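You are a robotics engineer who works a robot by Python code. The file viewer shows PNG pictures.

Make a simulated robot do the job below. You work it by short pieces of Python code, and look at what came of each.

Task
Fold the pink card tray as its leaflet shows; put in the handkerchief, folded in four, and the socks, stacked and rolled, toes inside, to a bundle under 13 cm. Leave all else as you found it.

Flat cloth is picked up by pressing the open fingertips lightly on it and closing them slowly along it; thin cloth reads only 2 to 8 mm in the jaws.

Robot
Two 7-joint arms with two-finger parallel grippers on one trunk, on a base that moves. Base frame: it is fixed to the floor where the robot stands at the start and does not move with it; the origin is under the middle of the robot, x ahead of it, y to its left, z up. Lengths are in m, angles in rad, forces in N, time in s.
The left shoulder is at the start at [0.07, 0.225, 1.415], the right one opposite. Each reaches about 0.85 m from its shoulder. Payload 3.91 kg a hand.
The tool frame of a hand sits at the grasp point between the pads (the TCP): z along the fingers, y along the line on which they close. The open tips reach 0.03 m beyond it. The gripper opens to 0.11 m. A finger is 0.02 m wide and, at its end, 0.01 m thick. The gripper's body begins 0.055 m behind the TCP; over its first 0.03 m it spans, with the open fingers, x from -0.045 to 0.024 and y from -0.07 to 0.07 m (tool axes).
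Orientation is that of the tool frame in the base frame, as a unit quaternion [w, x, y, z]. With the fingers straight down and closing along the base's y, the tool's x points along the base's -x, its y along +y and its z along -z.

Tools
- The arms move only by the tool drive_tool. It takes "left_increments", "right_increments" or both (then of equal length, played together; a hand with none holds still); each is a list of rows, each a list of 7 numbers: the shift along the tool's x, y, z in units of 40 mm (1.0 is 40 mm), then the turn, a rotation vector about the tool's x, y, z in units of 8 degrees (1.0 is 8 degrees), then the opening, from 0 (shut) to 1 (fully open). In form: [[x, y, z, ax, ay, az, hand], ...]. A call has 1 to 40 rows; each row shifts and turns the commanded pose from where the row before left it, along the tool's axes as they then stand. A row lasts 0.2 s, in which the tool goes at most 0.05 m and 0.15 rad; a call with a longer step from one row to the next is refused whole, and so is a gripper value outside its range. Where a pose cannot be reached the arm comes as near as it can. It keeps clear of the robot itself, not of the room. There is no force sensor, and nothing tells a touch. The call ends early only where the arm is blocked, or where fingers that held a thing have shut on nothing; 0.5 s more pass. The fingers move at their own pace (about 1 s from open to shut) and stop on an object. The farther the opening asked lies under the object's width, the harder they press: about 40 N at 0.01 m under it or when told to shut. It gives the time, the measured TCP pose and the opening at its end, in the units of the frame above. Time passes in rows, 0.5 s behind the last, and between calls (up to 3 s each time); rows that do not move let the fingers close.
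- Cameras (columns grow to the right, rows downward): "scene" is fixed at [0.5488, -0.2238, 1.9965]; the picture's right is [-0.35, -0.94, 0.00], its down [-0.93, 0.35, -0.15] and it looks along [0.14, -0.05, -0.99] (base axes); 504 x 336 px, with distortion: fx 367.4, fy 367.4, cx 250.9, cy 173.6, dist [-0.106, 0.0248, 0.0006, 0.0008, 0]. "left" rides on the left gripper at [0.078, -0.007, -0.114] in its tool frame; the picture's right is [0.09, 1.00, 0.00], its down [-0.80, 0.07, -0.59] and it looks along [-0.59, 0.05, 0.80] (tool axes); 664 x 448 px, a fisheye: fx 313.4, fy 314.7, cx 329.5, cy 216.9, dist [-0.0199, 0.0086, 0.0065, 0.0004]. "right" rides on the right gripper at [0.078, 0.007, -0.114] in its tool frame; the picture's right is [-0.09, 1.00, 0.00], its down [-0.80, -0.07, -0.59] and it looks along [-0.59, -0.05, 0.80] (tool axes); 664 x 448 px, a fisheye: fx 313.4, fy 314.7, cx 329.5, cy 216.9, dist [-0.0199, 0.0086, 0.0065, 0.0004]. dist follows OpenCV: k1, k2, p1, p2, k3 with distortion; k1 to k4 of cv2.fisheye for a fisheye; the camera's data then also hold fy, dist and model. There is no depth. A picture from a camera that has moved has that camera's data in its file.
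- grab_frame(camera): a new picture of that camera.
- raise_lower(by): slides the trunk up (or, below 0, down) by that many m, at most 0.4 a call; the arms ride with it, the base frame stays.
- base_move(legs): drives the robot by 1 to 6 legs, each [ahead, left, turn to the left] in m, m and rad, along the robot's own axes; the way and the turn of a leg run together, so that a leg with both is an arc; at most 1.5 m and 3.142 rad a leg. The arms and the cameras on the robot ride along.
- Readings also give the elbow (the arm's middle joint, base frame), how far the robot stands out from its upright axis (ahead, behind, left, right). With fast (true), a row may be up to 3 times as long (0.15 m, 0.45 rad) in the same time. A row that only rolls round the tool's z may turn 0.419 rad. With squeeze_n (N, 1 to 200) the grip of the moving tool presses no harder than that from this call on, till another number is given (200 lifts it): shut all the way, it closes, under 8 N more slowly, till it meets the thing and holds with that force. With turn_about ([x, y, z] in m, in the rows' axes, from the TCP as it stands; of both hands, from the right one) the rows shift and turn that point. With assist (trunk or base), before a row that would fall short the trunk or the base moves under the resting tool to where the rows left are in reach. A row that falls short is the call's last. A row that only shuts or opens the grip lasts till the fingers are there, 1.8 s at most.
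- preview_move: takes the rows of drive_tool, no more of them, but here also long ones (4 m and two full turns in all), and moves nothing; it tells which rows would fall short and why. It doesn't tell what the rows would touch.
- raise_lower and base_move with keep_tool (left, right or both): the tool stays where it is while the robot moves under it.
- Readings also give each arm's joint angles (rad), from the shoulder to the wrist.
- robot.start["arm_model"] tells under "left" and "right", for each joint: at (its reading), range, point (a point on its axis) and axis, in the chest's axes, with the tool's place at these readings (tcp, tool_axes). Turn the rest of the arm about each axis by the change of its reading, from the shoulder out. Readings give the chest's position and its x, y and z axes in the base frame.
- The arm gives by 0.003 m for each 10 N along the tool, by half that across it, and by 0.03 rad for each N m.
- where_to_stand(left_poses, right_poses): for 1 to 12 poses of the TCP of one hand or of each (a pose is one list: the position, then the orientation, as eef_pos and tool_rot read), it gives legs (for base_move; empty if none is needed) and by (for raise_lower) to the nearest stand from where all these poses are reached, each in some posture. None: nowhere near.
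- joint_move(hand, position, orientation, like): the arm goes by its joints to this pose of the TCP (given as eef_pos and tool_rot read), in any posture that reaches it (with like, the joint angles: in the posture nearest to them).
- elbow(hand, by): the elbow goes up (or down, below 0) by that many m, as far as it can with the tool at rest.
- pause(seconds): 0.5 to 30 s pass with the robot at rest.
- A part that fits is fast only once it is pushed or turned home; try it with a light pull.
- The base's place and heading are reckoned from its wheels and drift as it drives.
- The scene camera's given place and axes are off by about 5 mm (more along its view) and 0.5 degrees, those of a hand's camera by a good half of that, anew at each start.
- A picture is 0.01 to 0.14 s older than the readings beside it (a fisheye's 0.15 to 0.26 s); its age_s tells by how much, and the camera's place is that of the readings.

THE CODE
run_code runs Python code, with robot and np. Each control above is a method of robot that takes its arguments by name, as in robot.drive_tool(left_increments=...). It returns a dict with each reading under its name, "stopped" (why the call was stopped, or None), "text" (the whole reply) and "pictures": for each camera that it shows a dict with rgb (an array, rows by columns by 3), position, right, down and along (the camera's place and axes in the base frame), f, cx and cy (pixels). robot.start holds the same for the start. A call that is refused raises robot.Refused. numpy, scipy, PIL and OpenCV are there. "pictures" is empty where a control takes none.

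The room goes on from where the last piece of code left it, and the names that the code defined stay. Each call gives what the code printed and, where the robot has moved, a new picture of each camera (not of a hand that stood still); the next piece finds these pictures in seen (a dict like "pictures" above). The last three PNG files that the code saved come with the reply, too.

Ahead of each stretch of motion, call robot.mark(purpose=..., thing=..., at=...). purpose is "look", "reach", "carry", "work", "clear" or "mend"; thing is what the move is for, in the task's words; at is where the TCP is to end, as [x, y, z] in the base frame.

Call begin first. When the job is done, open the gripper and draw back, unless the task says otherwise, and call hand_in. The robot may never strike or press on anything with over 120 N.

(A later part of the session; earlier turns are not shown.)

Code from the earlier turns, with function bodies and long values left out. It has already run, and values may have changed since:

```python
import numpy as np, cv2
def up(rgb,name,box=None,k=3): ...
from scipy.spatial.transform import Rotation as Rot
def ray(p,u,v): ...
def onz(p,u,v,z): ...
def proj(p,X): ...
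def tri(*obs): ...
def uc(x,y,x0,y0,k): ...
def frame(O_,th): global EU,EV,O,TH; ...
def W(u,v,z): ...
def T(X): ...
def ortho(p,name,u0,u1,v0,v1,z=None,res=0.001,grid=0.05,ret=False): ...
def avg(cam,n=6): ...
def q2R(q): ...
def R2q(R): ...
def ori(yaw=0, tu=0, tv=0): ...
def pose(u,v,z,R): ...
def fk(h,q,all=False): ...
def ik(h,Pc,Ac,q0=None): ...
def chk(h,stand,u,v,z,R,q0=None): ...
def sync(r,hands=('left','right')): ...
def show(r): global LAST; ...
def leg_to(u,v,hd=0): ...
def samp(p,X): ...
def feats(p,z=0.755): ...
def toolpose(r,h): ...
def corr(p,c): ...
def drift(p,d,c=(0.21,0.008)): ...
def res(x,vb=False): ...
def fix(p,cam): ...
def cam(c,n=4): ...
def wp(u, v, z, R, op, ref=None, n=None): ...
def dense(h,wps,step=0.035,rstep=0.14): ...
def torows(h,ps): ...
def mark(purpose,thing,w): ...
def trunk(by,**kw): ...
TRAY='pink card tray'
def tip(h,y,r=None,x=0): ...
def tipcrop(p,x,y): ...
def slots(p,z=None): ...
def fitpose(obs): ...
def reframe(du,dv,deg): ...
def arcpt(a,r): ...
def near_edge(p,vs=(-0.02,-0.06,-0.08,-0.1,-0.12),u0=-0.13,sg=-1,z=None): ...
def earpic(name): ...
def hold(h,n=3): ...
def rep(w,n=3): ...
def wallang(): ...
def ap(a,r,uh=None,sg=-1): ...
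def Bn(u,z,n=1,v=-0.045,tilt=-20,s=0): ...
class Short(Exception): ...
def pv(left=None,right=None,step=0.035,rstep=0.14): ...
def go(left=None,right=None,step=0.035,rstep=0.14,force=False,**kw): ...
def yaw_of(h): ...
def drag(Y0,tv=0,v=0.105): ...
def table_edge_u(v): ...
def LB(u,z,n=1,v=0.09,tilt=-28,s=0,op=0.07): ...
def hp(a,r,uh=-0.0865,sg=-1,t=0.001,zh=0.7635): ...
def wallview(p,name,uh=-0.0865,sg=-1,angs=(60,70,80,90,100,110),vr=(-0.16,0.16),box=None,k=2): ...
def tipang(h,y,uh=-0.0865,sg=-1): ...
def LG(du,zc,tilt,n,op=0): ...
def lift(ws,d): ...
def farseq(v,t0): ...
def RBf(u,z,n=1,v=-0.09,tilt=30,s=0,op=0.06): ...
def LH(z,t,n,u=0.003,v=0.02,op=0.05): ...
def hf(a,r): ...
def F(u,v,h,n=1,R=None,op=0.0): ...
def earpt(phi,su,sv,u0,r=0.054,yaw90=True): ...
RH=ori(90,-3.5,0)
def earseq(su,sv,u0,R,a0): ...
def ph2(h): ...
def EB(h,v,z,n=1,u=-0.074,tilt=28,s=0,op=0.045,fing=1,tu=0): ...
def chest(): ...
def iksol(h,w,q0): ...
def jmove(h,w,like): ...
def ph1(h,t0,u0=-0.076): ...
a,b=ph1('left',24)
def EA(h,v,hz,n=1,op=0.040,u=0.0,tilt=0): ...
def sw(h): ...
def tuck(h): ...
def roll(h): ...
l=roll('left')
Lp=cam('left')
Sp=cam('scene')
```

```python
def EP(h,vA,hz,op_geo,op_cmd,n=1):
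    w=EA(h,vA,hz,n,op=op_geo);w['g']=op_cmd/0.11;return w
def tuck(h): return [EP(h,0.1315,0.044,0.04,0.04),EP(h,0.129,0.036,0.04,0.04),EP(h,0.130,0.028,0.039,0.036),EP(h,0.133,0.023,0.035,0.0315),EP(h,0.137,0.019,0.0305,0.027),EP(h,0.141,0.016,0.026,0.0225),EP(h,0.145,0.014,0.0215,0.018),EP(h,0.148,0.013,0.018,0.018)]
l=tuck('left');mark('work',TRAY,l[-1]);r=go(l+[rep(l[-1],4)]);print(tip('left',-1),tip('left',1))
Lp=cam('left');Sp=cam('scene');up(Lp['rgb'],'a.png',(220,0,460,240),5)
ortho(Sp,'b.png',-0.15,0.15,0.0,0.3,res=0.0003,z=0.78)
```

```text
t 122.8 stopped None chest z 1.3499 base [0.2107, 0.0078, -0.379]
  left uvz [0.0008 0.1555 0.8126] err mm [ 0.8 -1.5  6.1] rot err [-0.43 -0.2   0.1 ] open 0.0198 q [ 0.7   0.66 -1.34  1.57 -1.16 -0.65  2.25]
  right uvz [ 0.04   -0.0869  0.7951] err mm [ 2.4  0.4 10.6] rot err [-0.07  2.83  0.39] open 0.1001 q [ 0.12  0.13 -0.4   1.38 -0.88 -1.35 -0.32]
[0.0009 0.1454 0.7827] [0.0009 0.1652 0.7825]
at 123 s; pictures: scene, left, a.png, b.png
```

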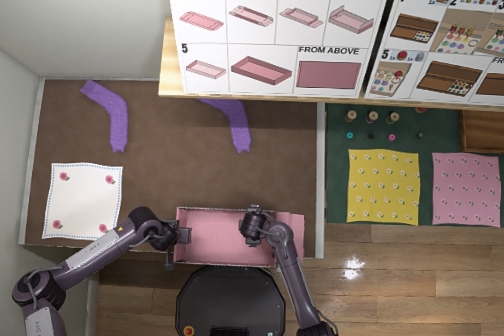

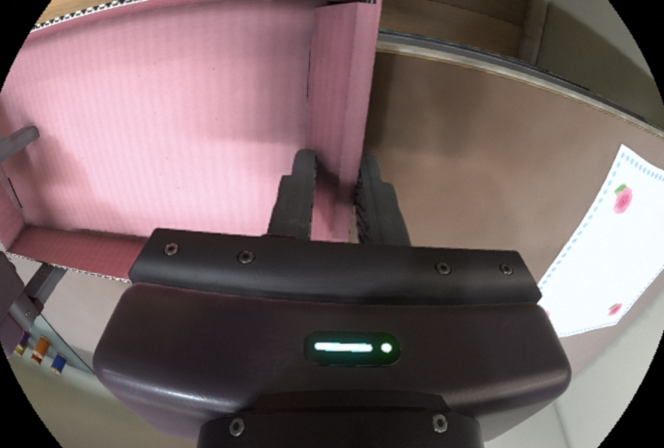

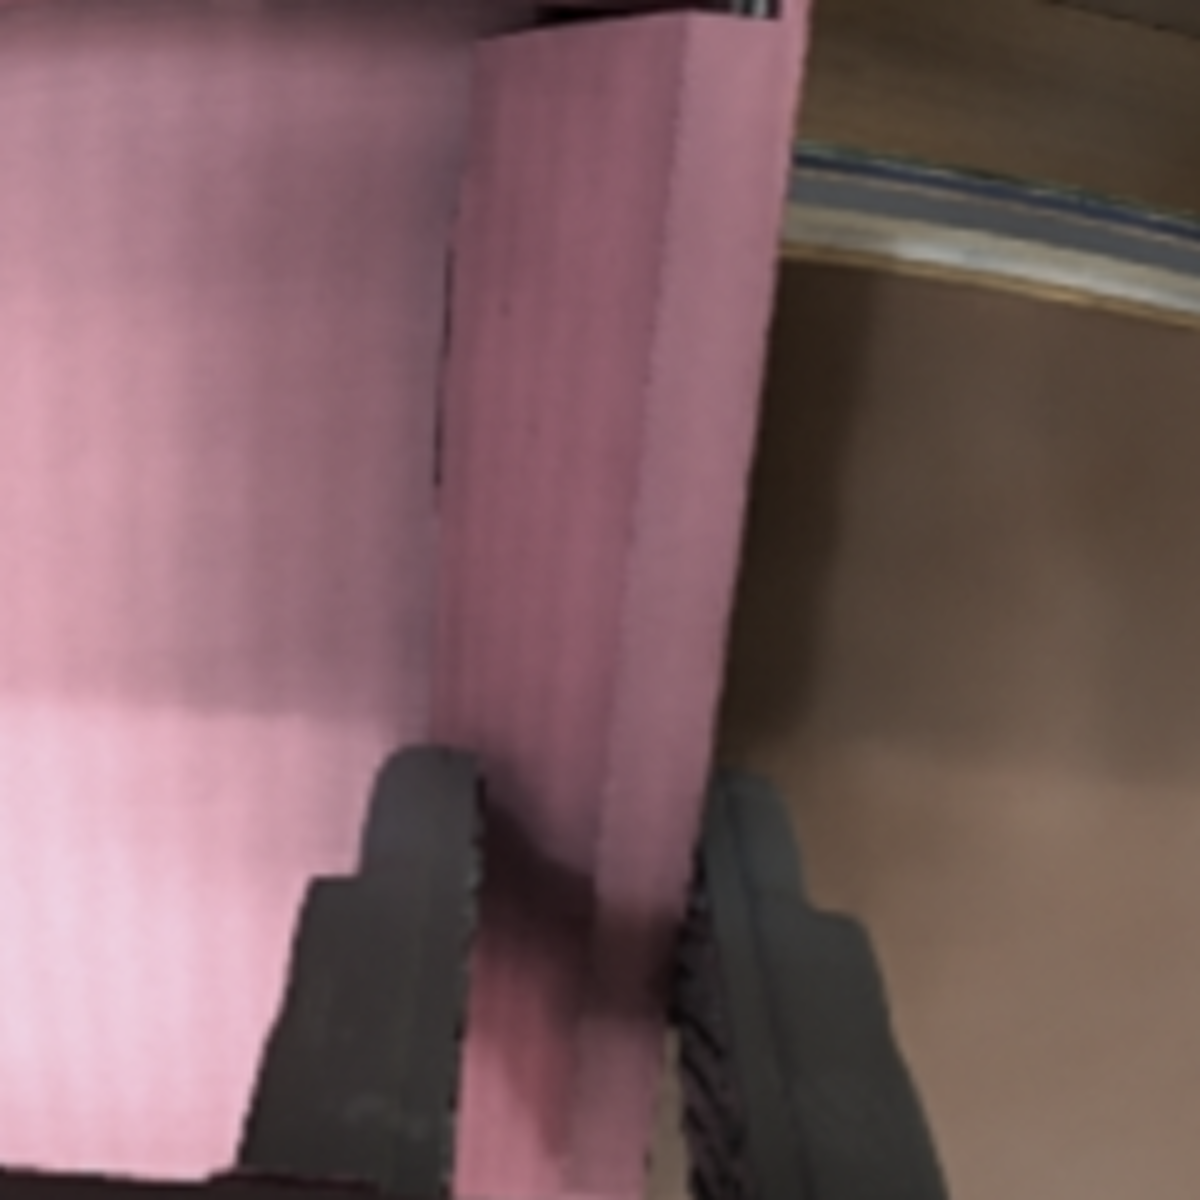

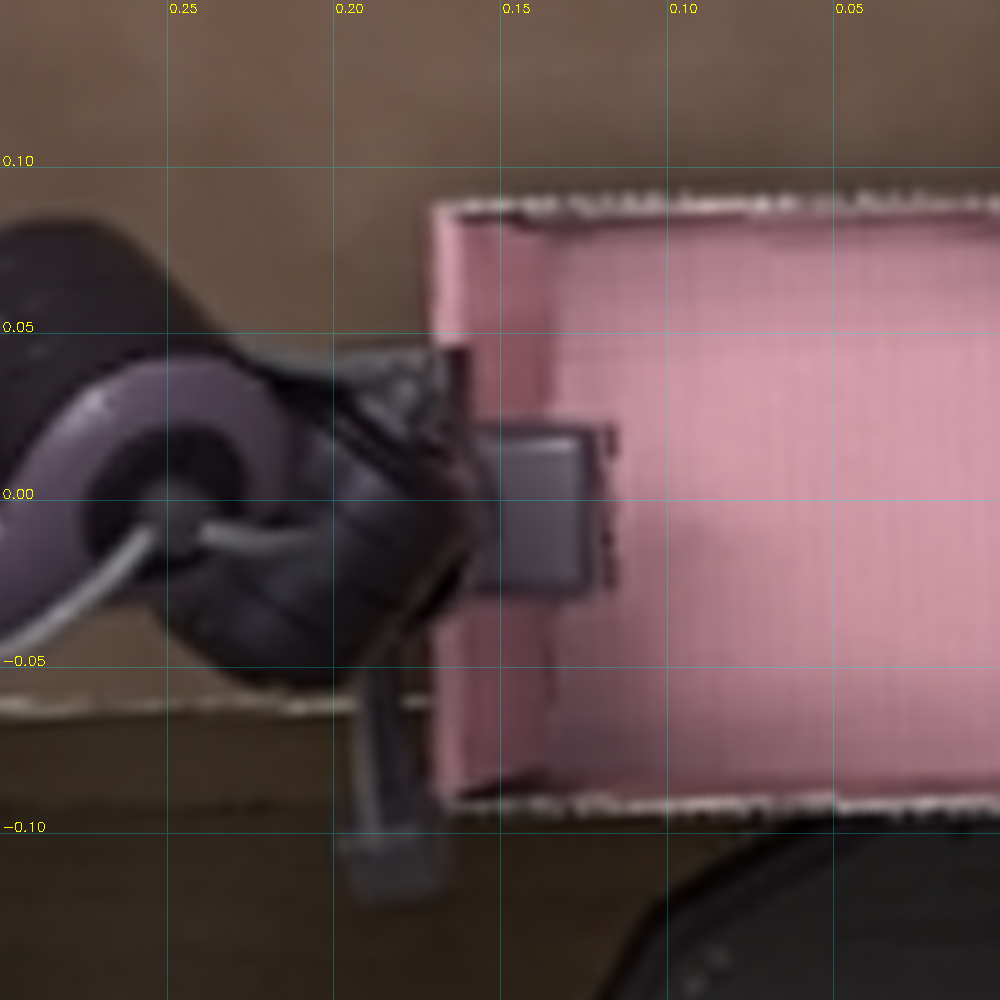

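```python
def EC(h,vc,hz,op,n=1,u=0.0):
    sg=1 if h=='left' else -1
    return wp(u,sg*vc,0.7635+hz,ori(0),op,ref=[0,0,0.03],n=n)
l=[EC('left',0.157,0.0175,0.014),EC('left',0.158,0.017,0.009),EC('left',0.1595,0.0165,0.004),EC('left',0.160,0.016,0.0)]
mark('work',TRAY,l[-1]);r=go(l+[rep(l[-1],4)]);print(tip('left',-1),tip('left',1))
Lp=cam('left');Sp=cam('scene');up(Lp['rgb'],'a.png',(220,0,460,240),5)
ortho(Sp,'b.png',-0.15,0.15,0.0,0.3,res=0.0003)
```

```text
t 124.5 stopped None chest z 1.3499 base [0.2107, 0.0078, -0.379]
  left uvz [0.0008 0.1576 0.8133] err mm [ 0.8 -2.4  3.8] rot err [-1.24 -0.24 -0.01] open 0.0174 q [ 0.7   0.68 -1.33  1.58 -1.15 -0.63  2.24]
  right uvz [ 0.04   -0.0869  0.7952] err mm [ 2.4  0.4 10.7] rot err [-0.07  2.83  0.39] open 0.1001 q [ 0.12  0.14 -0.4   1.38 -0.88 -1.35 -0.32]
[0.0009 0.1482 0.7835] [0.0009 0.1656 0.7831]
at 125 s; pictures: scene, a.png, b.png
```

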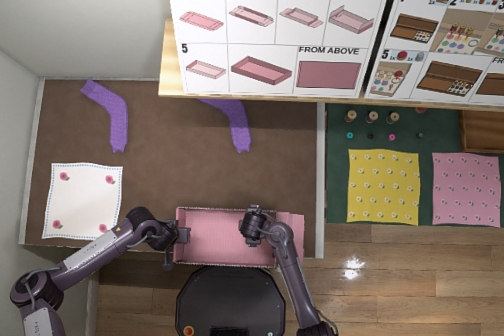

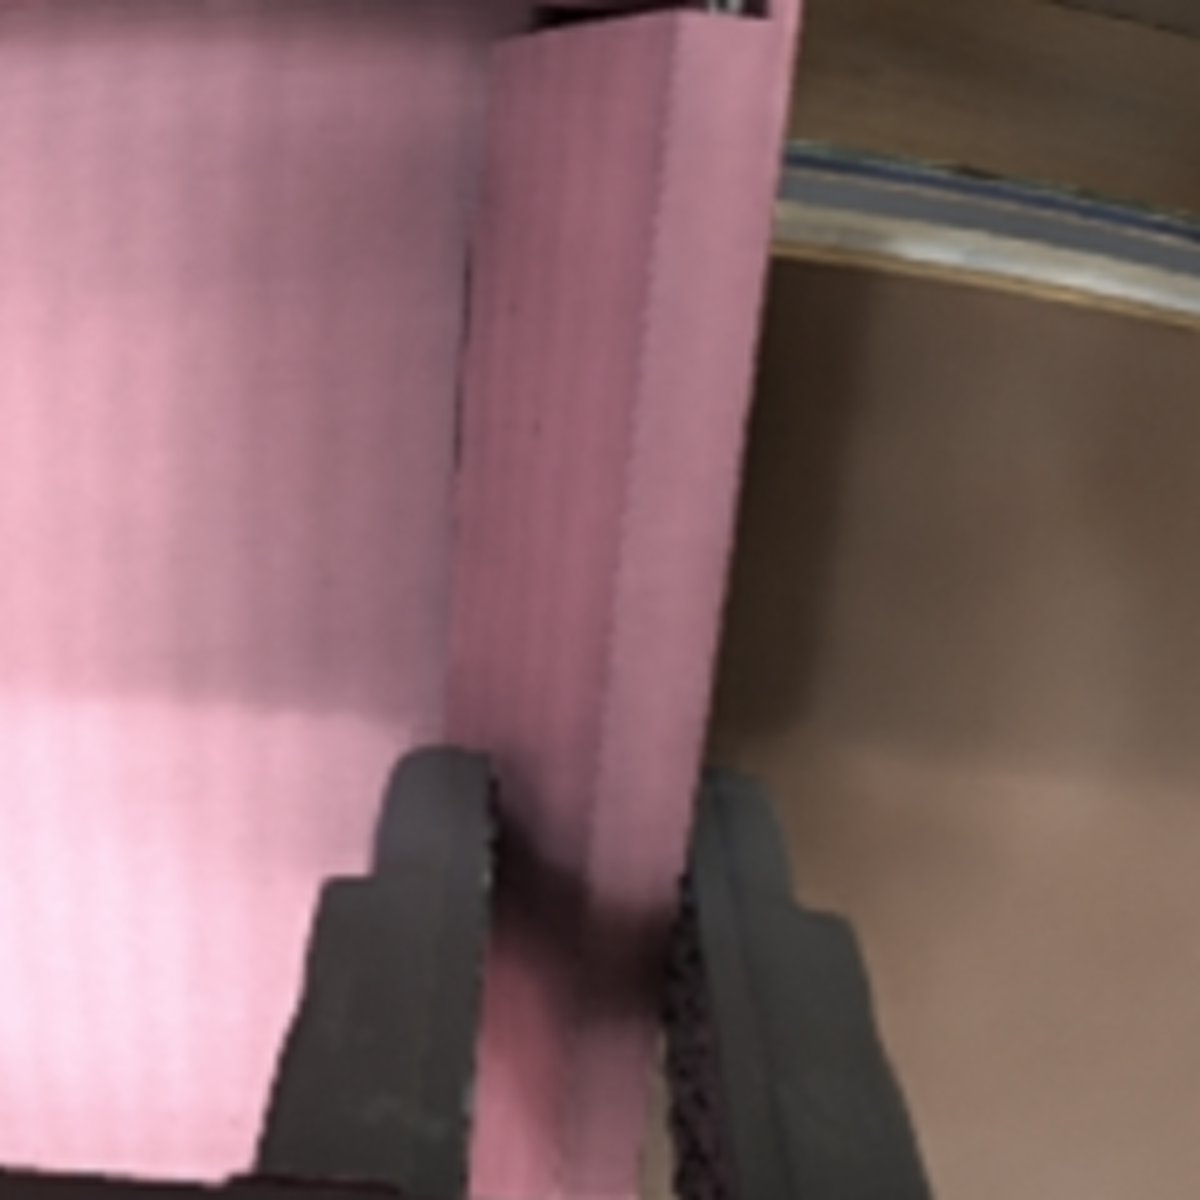

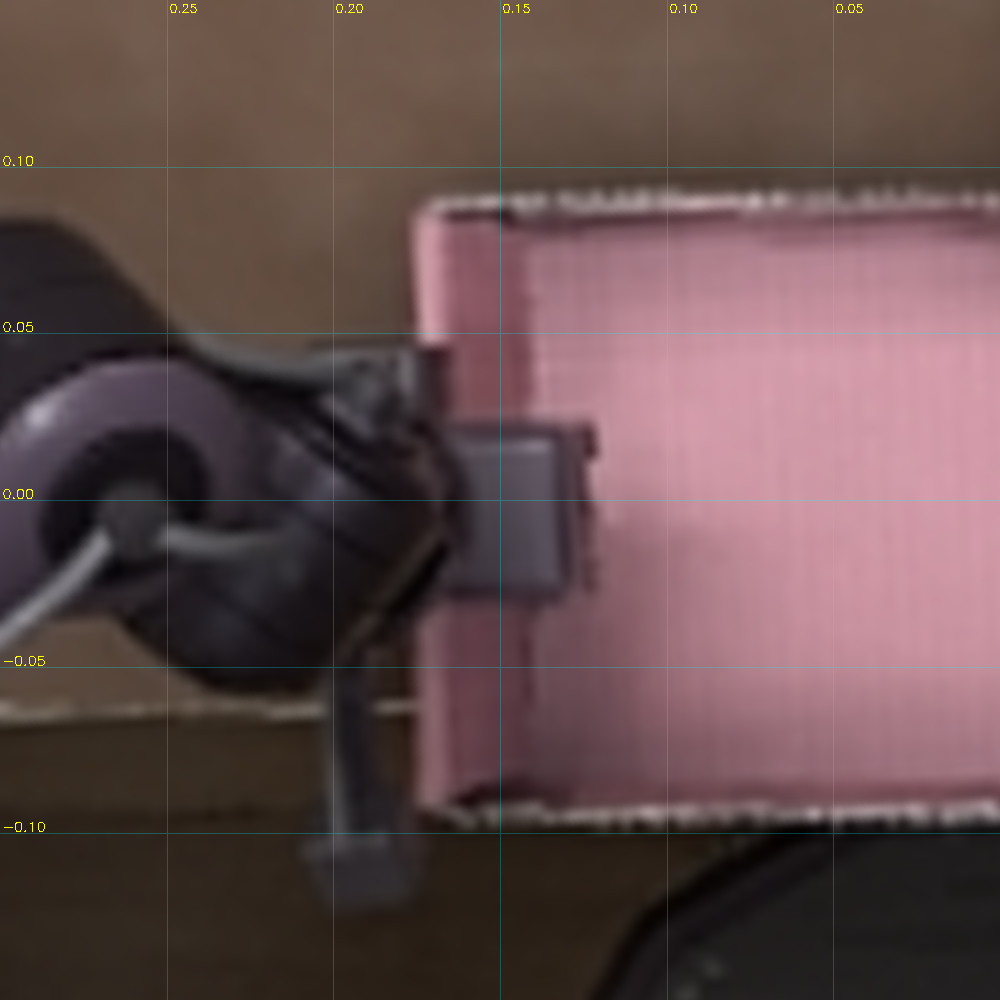

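```python
def close_low(h): return [EC(h,0.149,0.0026,0.034),EC(h,0.151,0.0026,0.029),EC(h,0.1535,0.0026,0.024),EC(h,0.156,0.0026,0.018),EC(h,0.158,0.0026,0.012),EC(h,0.1595,0.0026,0.006),EC(h,0.1605,0.0026,0.0)]
l=[EC('left',0.1585,0.019,0.028),EC('left',0.157,0.020,0.038),EC('left',0.154,0.021,0.038),EC('left',0.149,0.020,0.038),EC('left',0.1475,0.012,0.038),EC('left',0.1475,0.003,0.038)]+close_low('left')
mark('mend',TRAY,l[-1]);r=go(l+[rep(l[-1],4)]);print(tip('left',-1),tip('left',1))
Lp=cam('left');Sp=cam('scene');up(Lp['rgb'],'a.png',(220,0,460,240),5)
ortho(Sp,'b.png',-0.15,0.15,0.0,0.3,res=0.0003)
```

```text
t 128.0 stopped None chest z 1.3499 base [0.2107, 0.0078, -0.379]
  left uvz [-0.0001  0.161   0.7955] err mm [-0.1  0.5 -0.6] rot err [ 0.25 -0.07  0.1 ] open 0.0086 q [ 0.68  0.65 -1.35  1.52 -1.12 -0.65  2.2 ]
  right uvz [ 0.04   -0.0868  0.7951] err mm [ 2.5  0.5 10.6] rot err [-0.13  2.74  0.39] open 0.1001 q [ 0.12  0.14 -0.4   1.39 -0.88 -1.35 -0.32]
[-0.      0.1568  0.7655] [-0.      0.1654  0.7655]
at 128 s; pictures: scene, left, a.png, b.png
```

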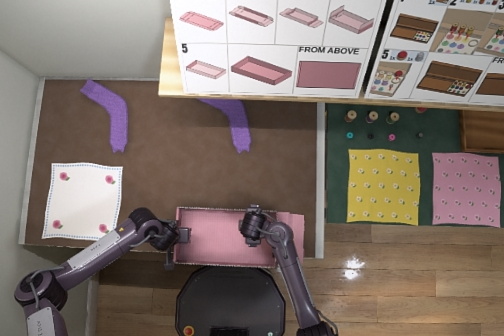

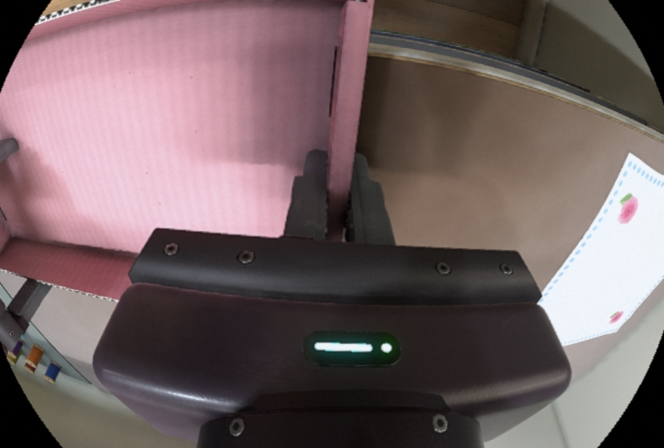

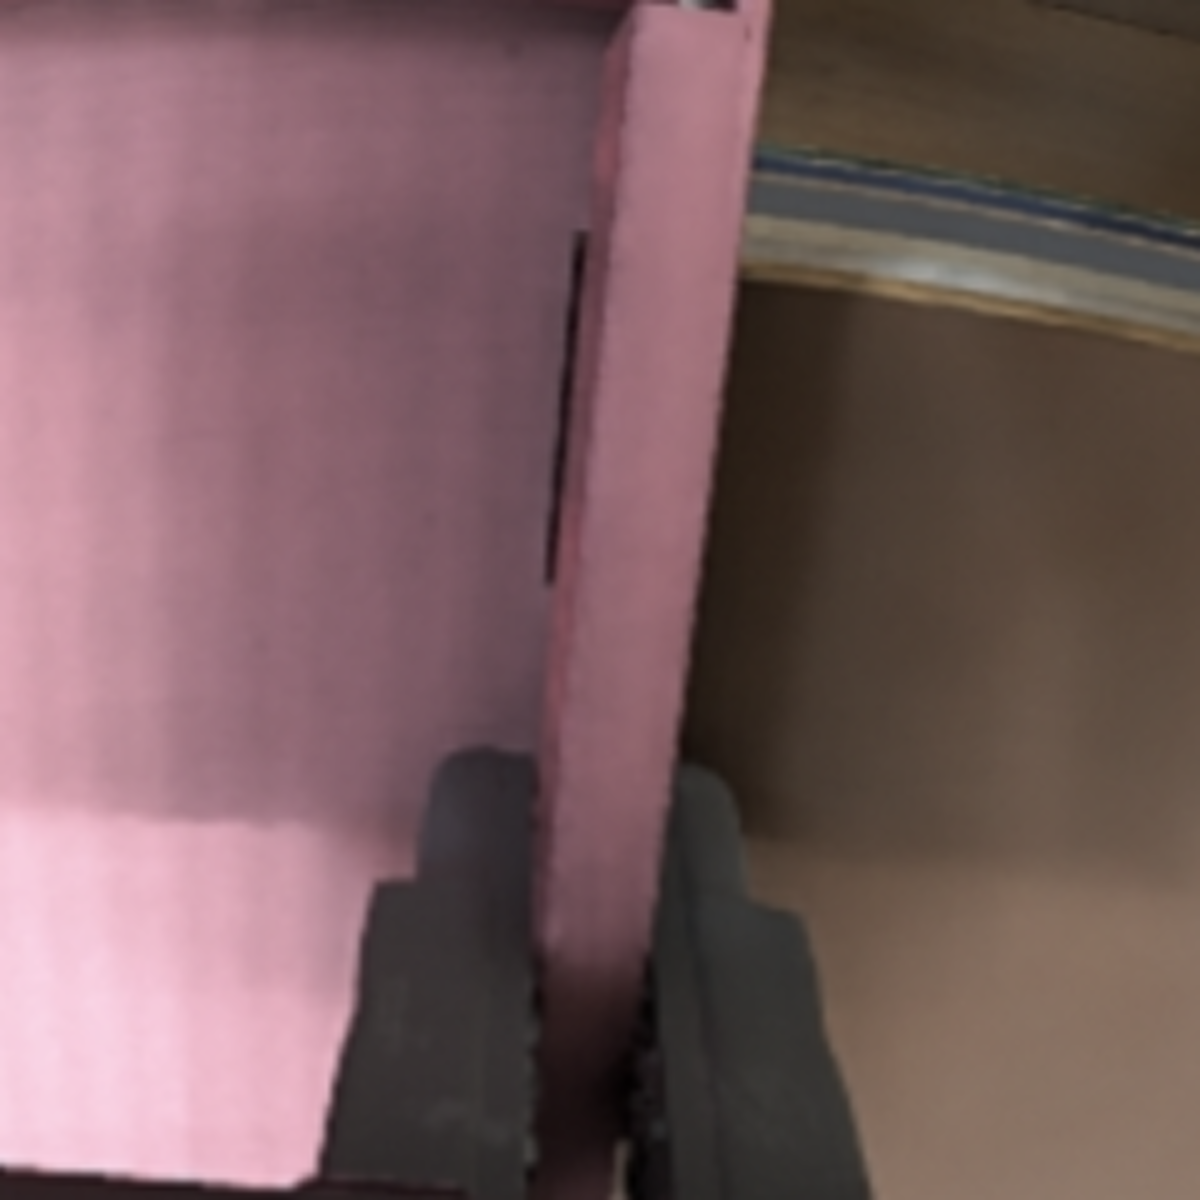

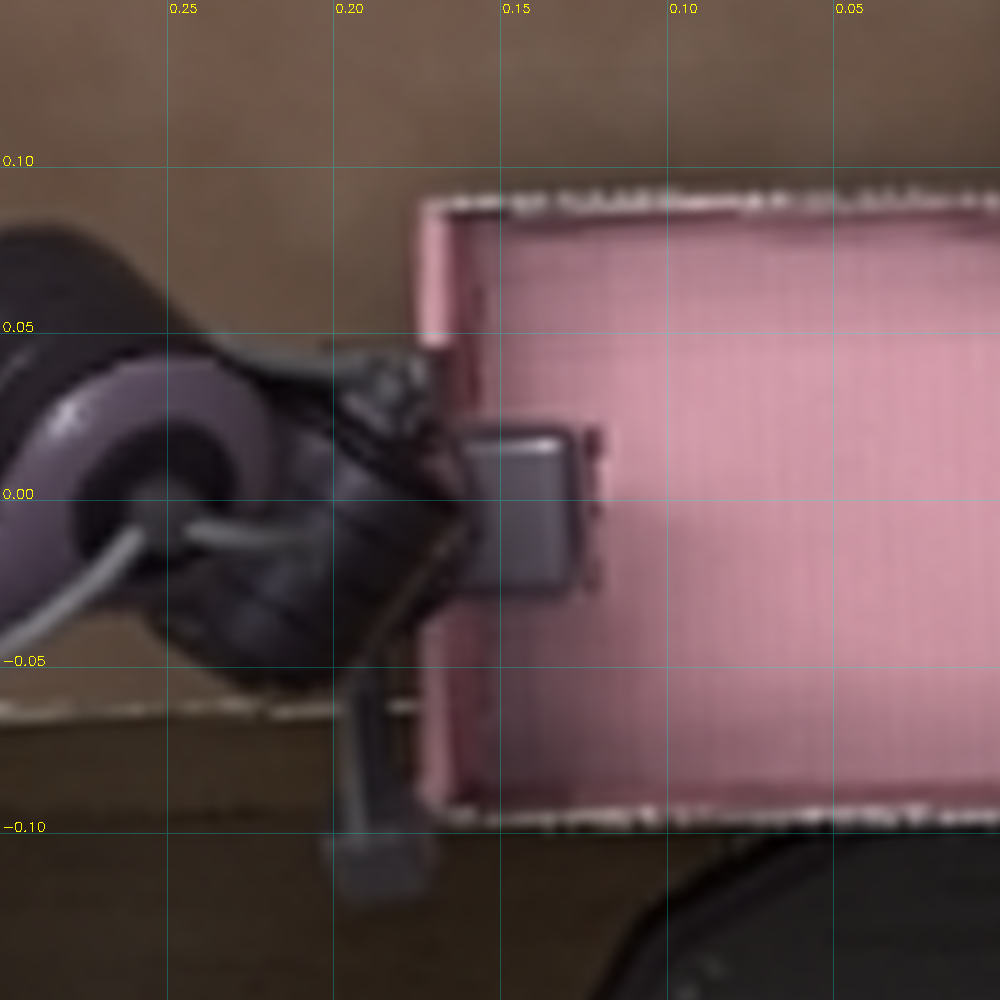

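```python
print(r['text'])
l=[EC('left',0.1605,0.003,0.018,1),EC('left',0.1605,0.003,0.018,4)]
mark('work',TRAY,l[-1]);r=go(l);print(r['text'][-300:])
Lp=cam('left');up(Lp['rgb'],'a.png',(260,0,420,200),6)
```

```text
t: 128.0
left_eef_pos: [0.6136, 0.012, 0.7955]
left_tool_rot: [0.001, 0.192, 0.981, 0.002]
left_opening: 0.0086
left_joint angles: [0.677, 0.653, -1.347, 1.525, -1.117, -0.654, 2.203]
left_elbow: [0.567, 0.283, 1.158]
right_eef_pos: [0.5569, -0.2325, 0.7951]
right_tool_rot: [0.003, -0.563, 0.827, -0.006]
right_opening: 0.1001
right_joint angles: [0.119, 0.136, -0.396, 1.388, -0.885, -1.354, -0.316]
right_elbow: [0.227, -0.28, 1.056]
left joints allow a turn about the tool's z of: [5.76, -3.665]
trunk travel left (down, up): [-0.845, 0.095]
robot x, y, heading: [0.2107, 0.0078, -0.379]
stands out: [0.48, 0.26, 0.47, 0.32]
chest position: [0.209, 0.0063, 1.3499]
chest axes: [[0.9286, -0.3711, -0.0006], [0.3711, 0.9286, -0.0012], [0.001, 0.0009, 1.0]]
t 129.4 stopped None chest z 1.3499 base [0.2107, 0.0078, -0.379]
  left uvz [-0.0002  0.1602  0.7956] err mm [-0.2 -0.3 -0.9] rot err [ 0.25 -0.07  0.1 ] open 0.0185 q [ 0.68  0.65 -1.35  1.53 -1.12 -0.65  2.2 ]
  right uvz [ 0.04   -0.0869  0.7951] err mm [ 2.5  0.4 10.6] rot err [-0.07  2.83  0.39] open 0.1001 q [ 0.12  0.14 -0.4   1.39 -0.88 -1.35 -0.32]
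rn about the tool's z of: [5.76, -3.665]
trunk travel left (down, up): [-0.845, 0.095]
robot x, y, heading: [0.2107, 0.0078, -0.379]
stands out: [0.48, 0.26, 0.47, 0.32]
chest position: [0.2089, 0.0059, 1.3499]
chest axes: [[0.9286, -0.3711, -0.0007], [0.3711, 0.9286, -0.0009], [0.001, 0.0006, 1.0]]
at 129 s; pictures: scene, left, a.png
```

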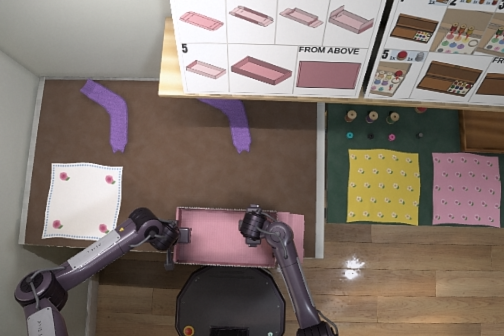

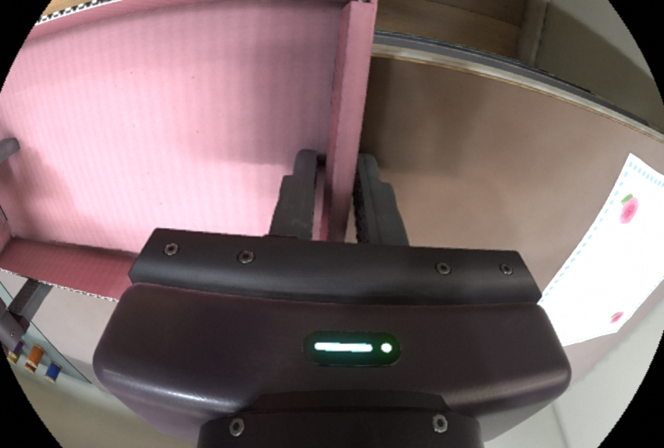

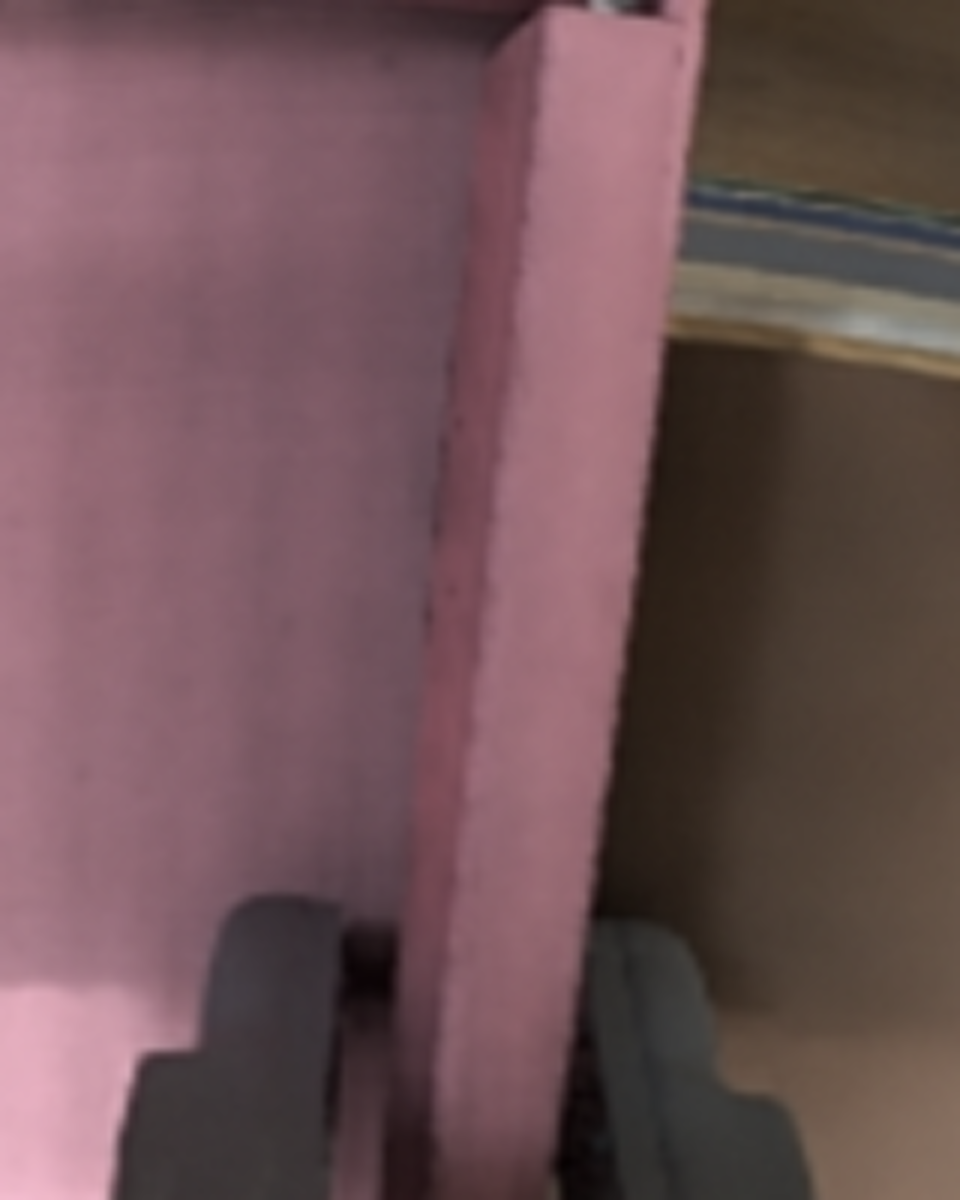

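```python
def seat(h): return [EC(h,0.161,0.03,0.018,1),EC(h,0.162,0.052,0.018,1),EC(h,0.169,0.053,0.018,1),EC(h,0.169,0.045,0.018,1),EC(h,0.169,0.0375,0.018,1)]
l=seat('left');mark('work',TRAY,l[-1]);r=go(l+[rep(l[-1],3)]);print(tip('left',-1)-[0,0,0.7635])
Lp=cam('left');up(Lp['rgb'],'a.png',(220,0,420,220),5)
```

```text
t 131.1 stopped None chest z 1.3505 base [0.2107, 0.0079, -0.379]
  left uvz [0.0002 0.1696 0.8393] err mm [0.2 0.6 8.3] rot err [-0.2  -0.16 -0.01] open 0.0179 q [ 0.72  0.72 -1.31  1.65 -1.24 -0.63  2.3 ]
  right uvz [ 0.0398 -0.0869  0.7953] err mm [ 2.3  0.4 10.8] rot err [-0.03  2.67  0.39] open 0.0998 q [ 0.12  0.14 -0.4   1.38 -0.88 -1.35 -0.32]
[0.0003 0.1606 0.0458]
at 131 s; pictures: scene, left, a.png
```

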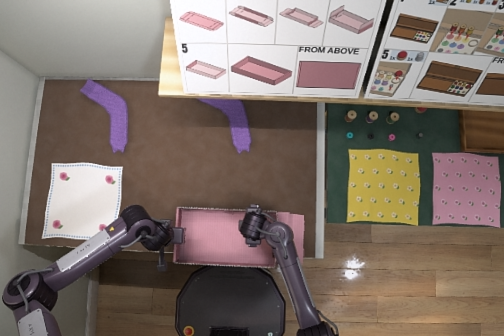

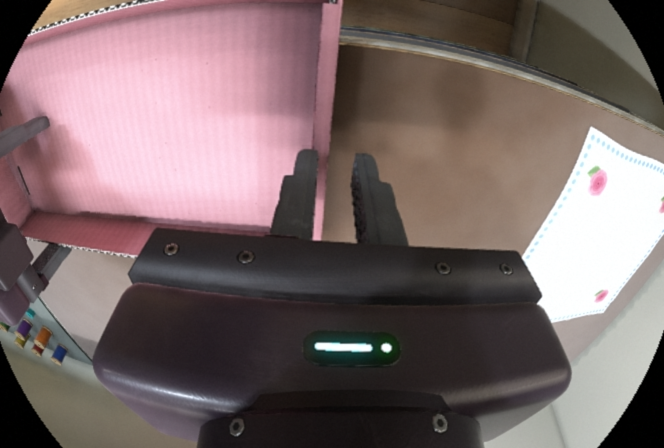

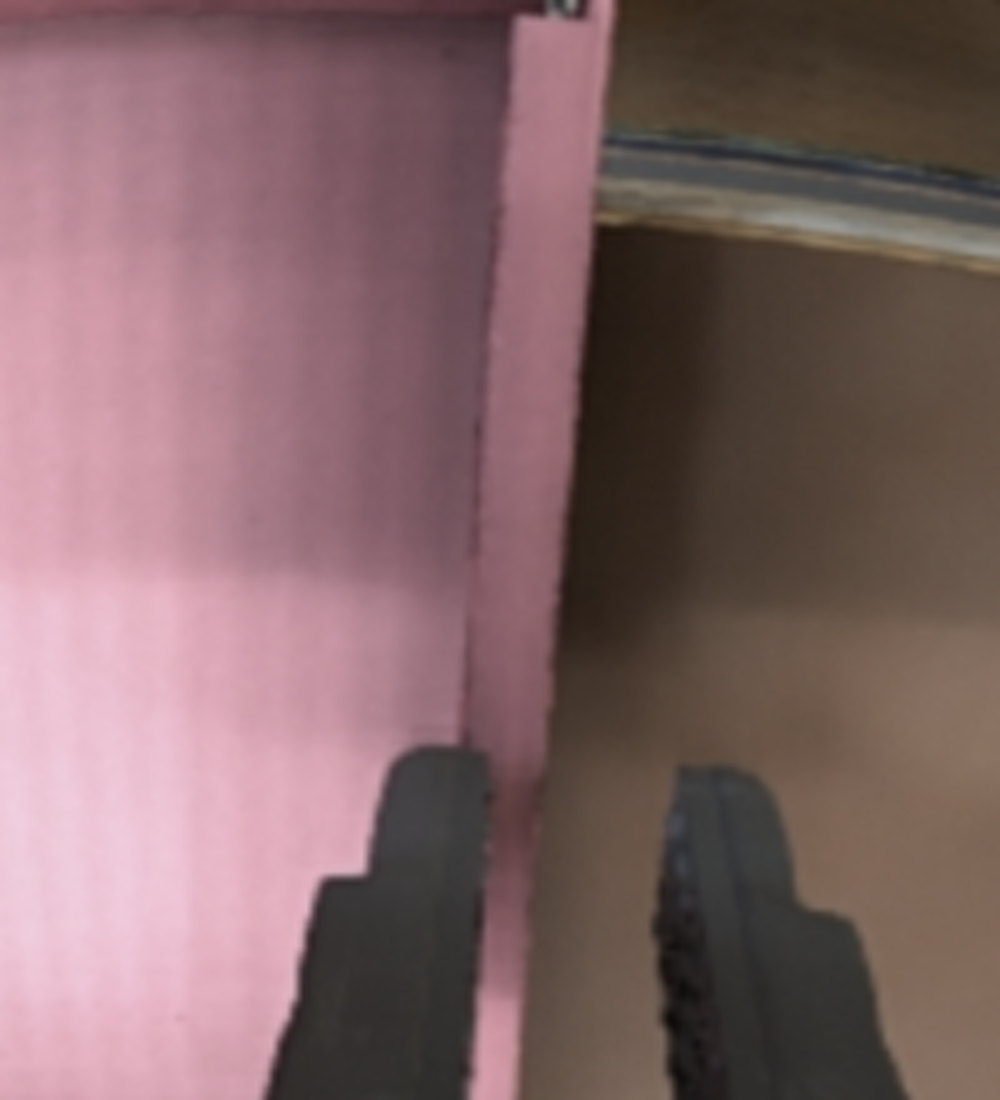

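```python
l=[EC('left',0.165,0.058,0.025,1),EC('left',0.10,0.062,0.06,2),EC('left',0.055,0.025,0.06,2),EC('left',0.05,0.004,0.06,1),EC('left',0.05,-0.011,0.06,2)]
def RW(u,v,z,yaw,tilt,op,n): return wp(u,v,z,Rot.from_rotvec(EU*np.radians(tilt))*ori(yaw),op,n=n)
rr=[hold('right',7),wp(0.046,-0.087,0.80,RH,0.10,n=1),wp(0.052,-0.095,0.85,ori(90),0.10,n=2),RW(0.02,-0.17,0.872,85,14,0.07,3),RW(-0.04,-0.245,0.865,50,24,0.045,4),EB('right',0.27,0.80,5,u=-0.076,tilt=24)]
aR,bR=ph1('right',24)
print(pv(l,rr));print(pv(None,rr[1:]+aR+bR+sw('right')))
mark('reach',TRAY,rr[-1]);r=go(l,rr+[rep(rr[-1],2)])
Lp=cam('left');Sp=cam('scene');Rp=cam('right')
ortho(Sp,'a.png',-0.2,0.2,-0.35,0.35,res=0.0005,z=0.80)
ortho(Rp,'b.png',-0.16,0.12,-0.34,-0.1,res=0.0003,grid=0.01)
up(Lp['rgb'],'c.png',(440,0,640,240),5)
```

```text
(25, 'every row is in reach')
(36, "right hand would fall short: row 21, 22, 23, 24, 30, 32, 34, 35, 36 (row 21: the arm would meet the robot's body; short by 0.023 m and 0.0 rad; another posture of the arm reaches the last pose; with assist the robot looks for a place from which the rows are in reach)")
t 139.7 stopped None chest z 1.3501 base [0.2107, 0.0078, -0.379]
  left uvz [0.     0.049  0.7946] err mm [ 0.  -1.  12.1] rot err [-0.02  0.11 -0.13] open 0.0593 q [ 0.75  0.34 -1.44  1.35 -1.18 -0.7   2.37]
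  right uvz [-0.0771 -0.2617  0.8368] err mm [-1.1 -0.1  0.2] rot err [ 0.23  0.07 -0.04] open 0.0447 q [-0.19 -0.16  0.3   1.74  1.34 -1.88 -1.66]
at 140 s; pictures: scene, right, left, a.png, b.png, c.png
```

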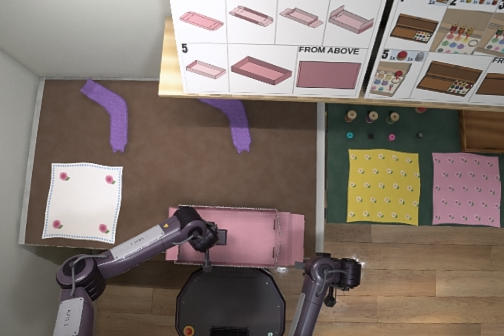

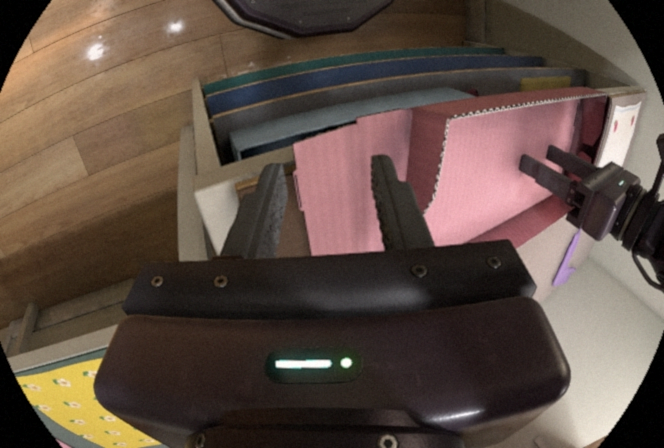

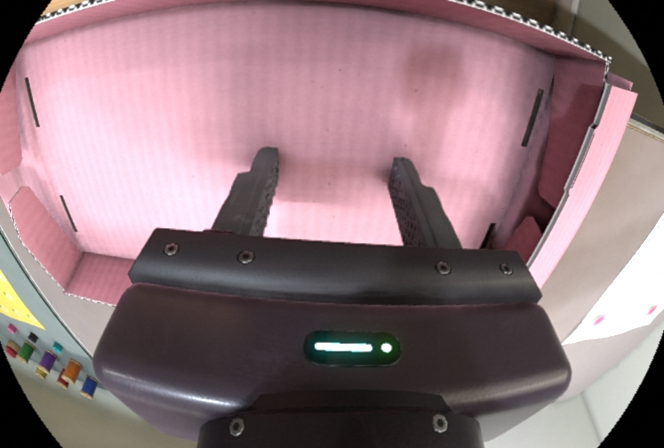

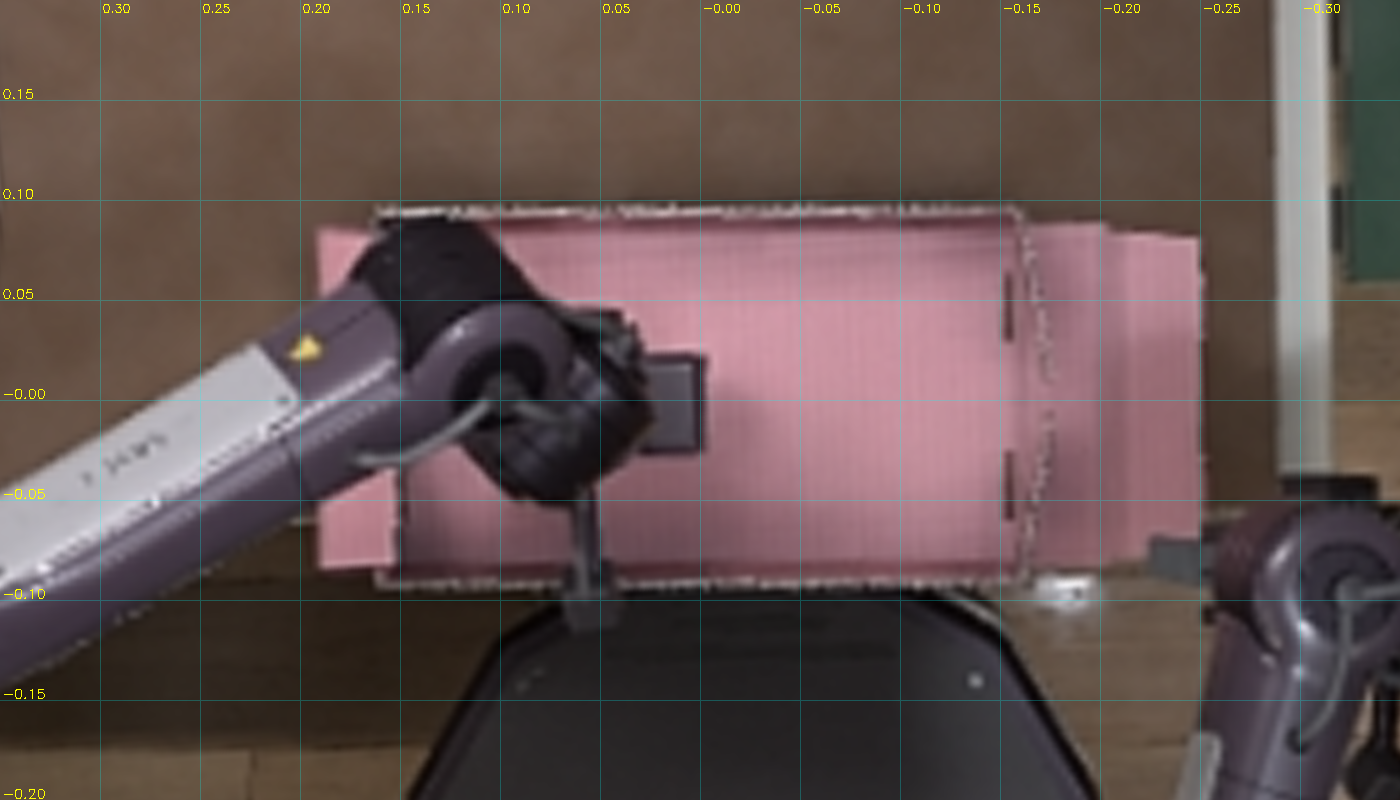

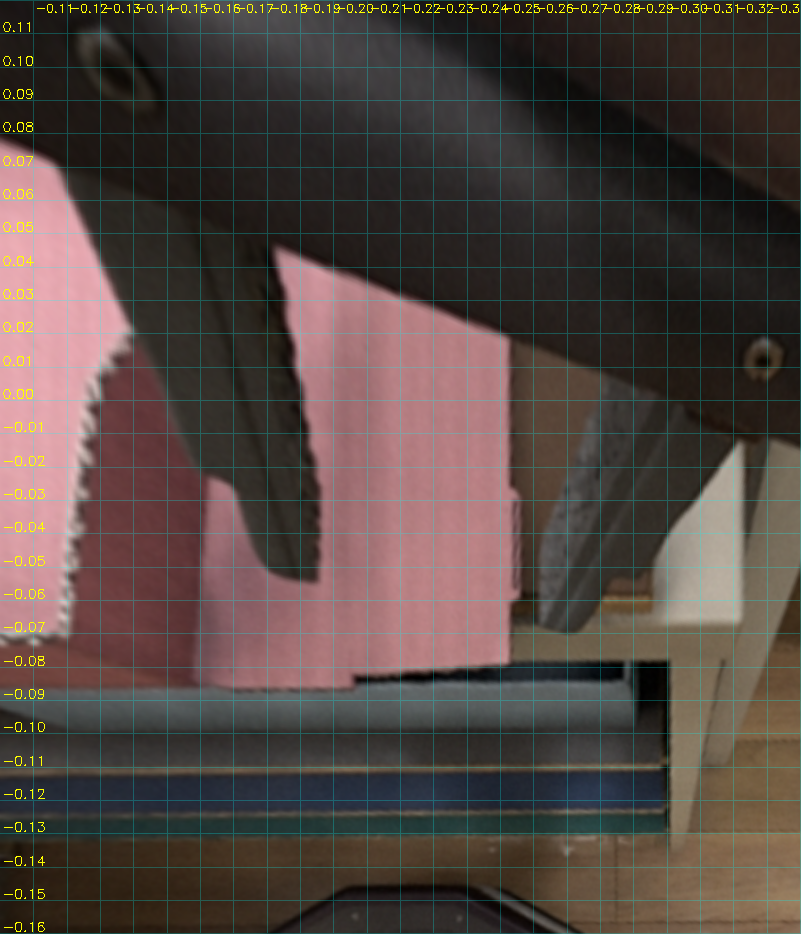

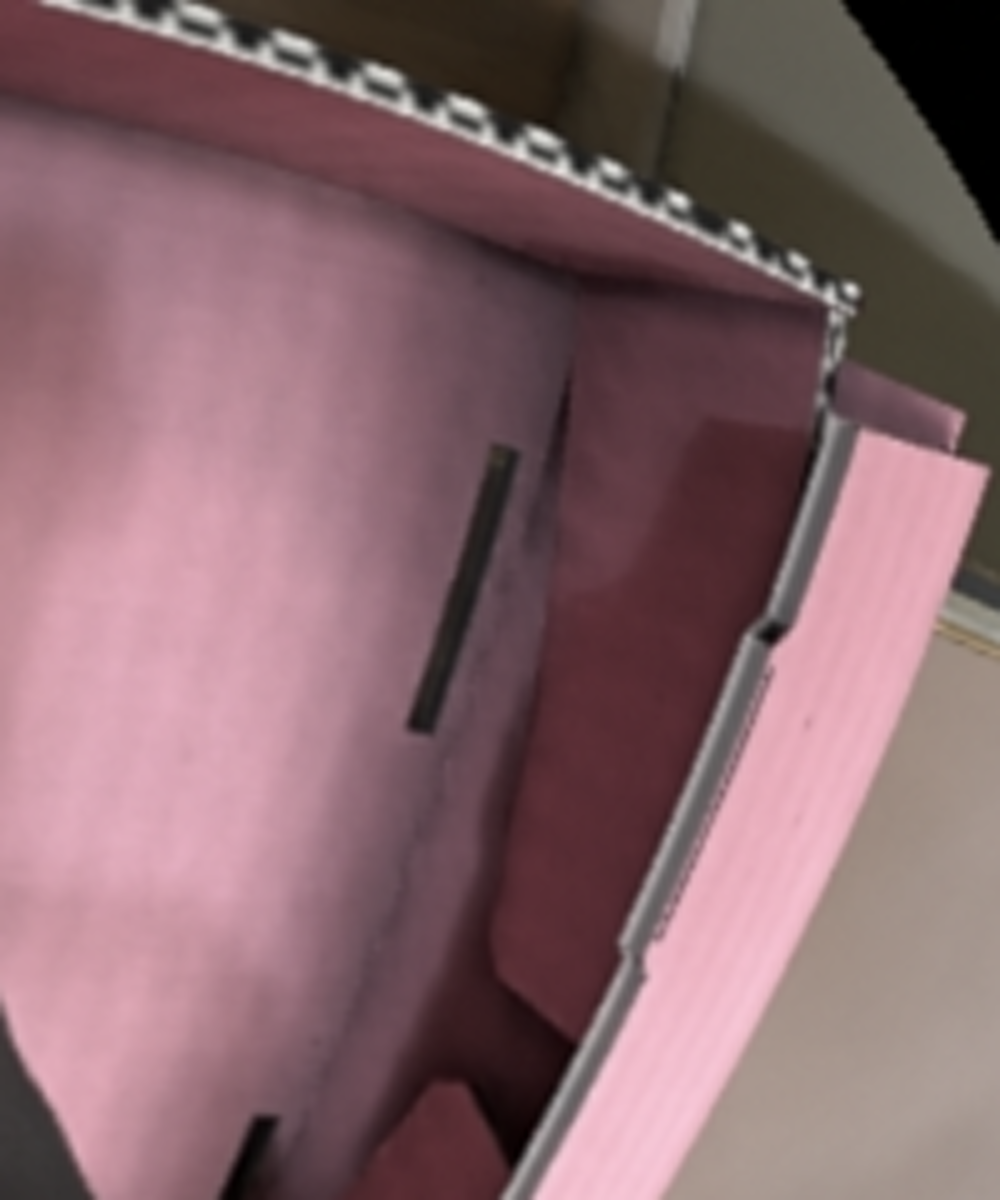

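```python
tgt=EB('right',0.27,0.82,u=-0.076,tilt=24)
mark('mend',TRAY,tgt)
r=go(None,[EB('right',0.27,0.82,1,u=-0.076,tilt=24)],quiet=True)
r=jmove('right',tgt,[-0.25,0.85,-0.22,1.84,-1.22,-0.42,1.62])
def tuck2(h): return [EP(h,0.1315,0.044,0.04,0.04),EP(h,0.128,0.035,0.04,0.04),EP(h,0.1265,0.026,0.04,0.04),EP(h,0.1265,0.016,0.04,0.04),EP(h,0.1275,0.008,0.04,0.037)]
def close2(h,hz=0.008): return [EC(h,0.149,hz,0.033),EC(h,0.151,hz,0.0285),EC(h,0.1535,hz,0.0235),EC(h,0.156,hz,0.018),EC(h,0.158,hz,0.012),EC(h,0.1595,hz,0.006),EC(h,0.1605,hz,0.0)]
print(pv(None,aR+bR+sw('right')+roll('right')+tuck2('right')))
Rp=cam('right');Lp=cam('left');Sp=cam('scene')
for p in(Rp,Lp,Sp): print(np.array(slots(p)))
```

```text
t 144.5 stopped None chest z 1.3501 base [0.2107, 0.0078, -0.379]
  left uvz [0.0002 0.0488 0.7947] err mm [ 0.2 -1.2 12.2] rot err [ 0.09  0.13 -0.13] open 0.0593 q [ 0.75  0.34 -1.44  1.35 -1.17 -0.7   2.37]
  right uvz [-0.076  -0.2623  0.8565] err mm [ 0.  -0.6 -0.1] rot err [-0.09 -0.16  0.17] open 0.0447 q [-0.32  0.9  -0.12  1.84 -1.21 -0.32  1.63]
(36, 'every row is in reach')
[]
[[-0.0461 -0.1572 -0.0433 -0.1571]
 [-0.0461  0.1572 -0.0439  0.1578]]
[[-0.0461 -0.1572 -0.0459 -0.1575]
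 [ 0.0461 -0.1572  0.0474 -0.1569]]
at 144 s; pictures: scene, right
```

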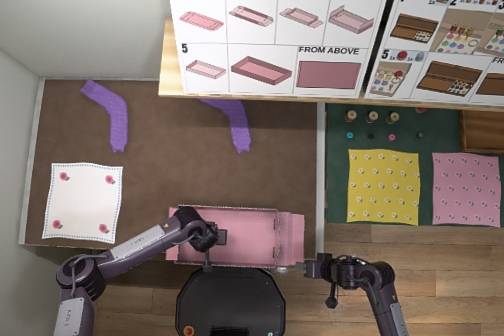

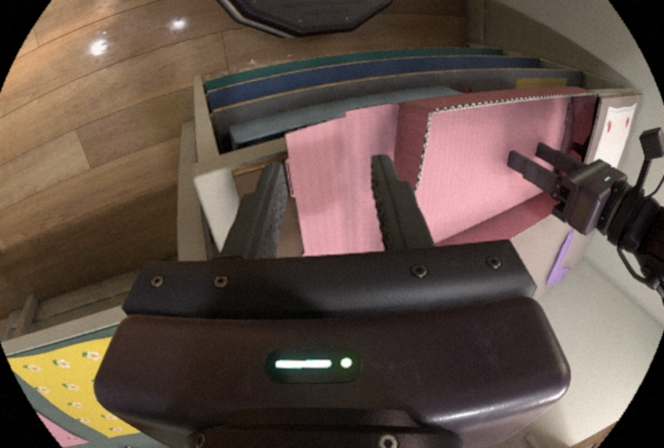

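```python
mark('reach',TRAY,aR[-1]);r=go(None,aR,quiet=True)
mark('work',TRAY,bR[-1]);r=go(None,bR+[rep(bR[-1],1)]+sw('right')+[rep(sw('right')[-1],2)])
Rp=cam('right');Sp=cam('scene');up(Rp['rgb'],'a.png',(280,0,630,260),4)
ortho(Sp,'b.png',-0.15,0.15,-0.3,0.0,res=0.0003,z=0.815)
```

```text
t 149.9 stopped None chest z 1.3492 base [0.2107, 0.0078, -0.379]
  left uvz [0.0006 0.0485 0.7946] err mm [ 0.6 -1.5 12.1] rot err [-0.02  0.11 -0.13] open 0.0593 q [ 0.75  0.34 -1.44  1.35 -1.18 -0.7   2.37]
  right uvz [-0.0004 -0.2744  0.8784] err mm [-0.4  0.6 -0.1] rot err [ 0.02 -0.11 -0.01] open 0.0398 q [ 0.57  1.03 -1.03  1.8  -1.29 -0.52  2.13]
at 150 s; pictures: scene, right, a.png, b.png
```

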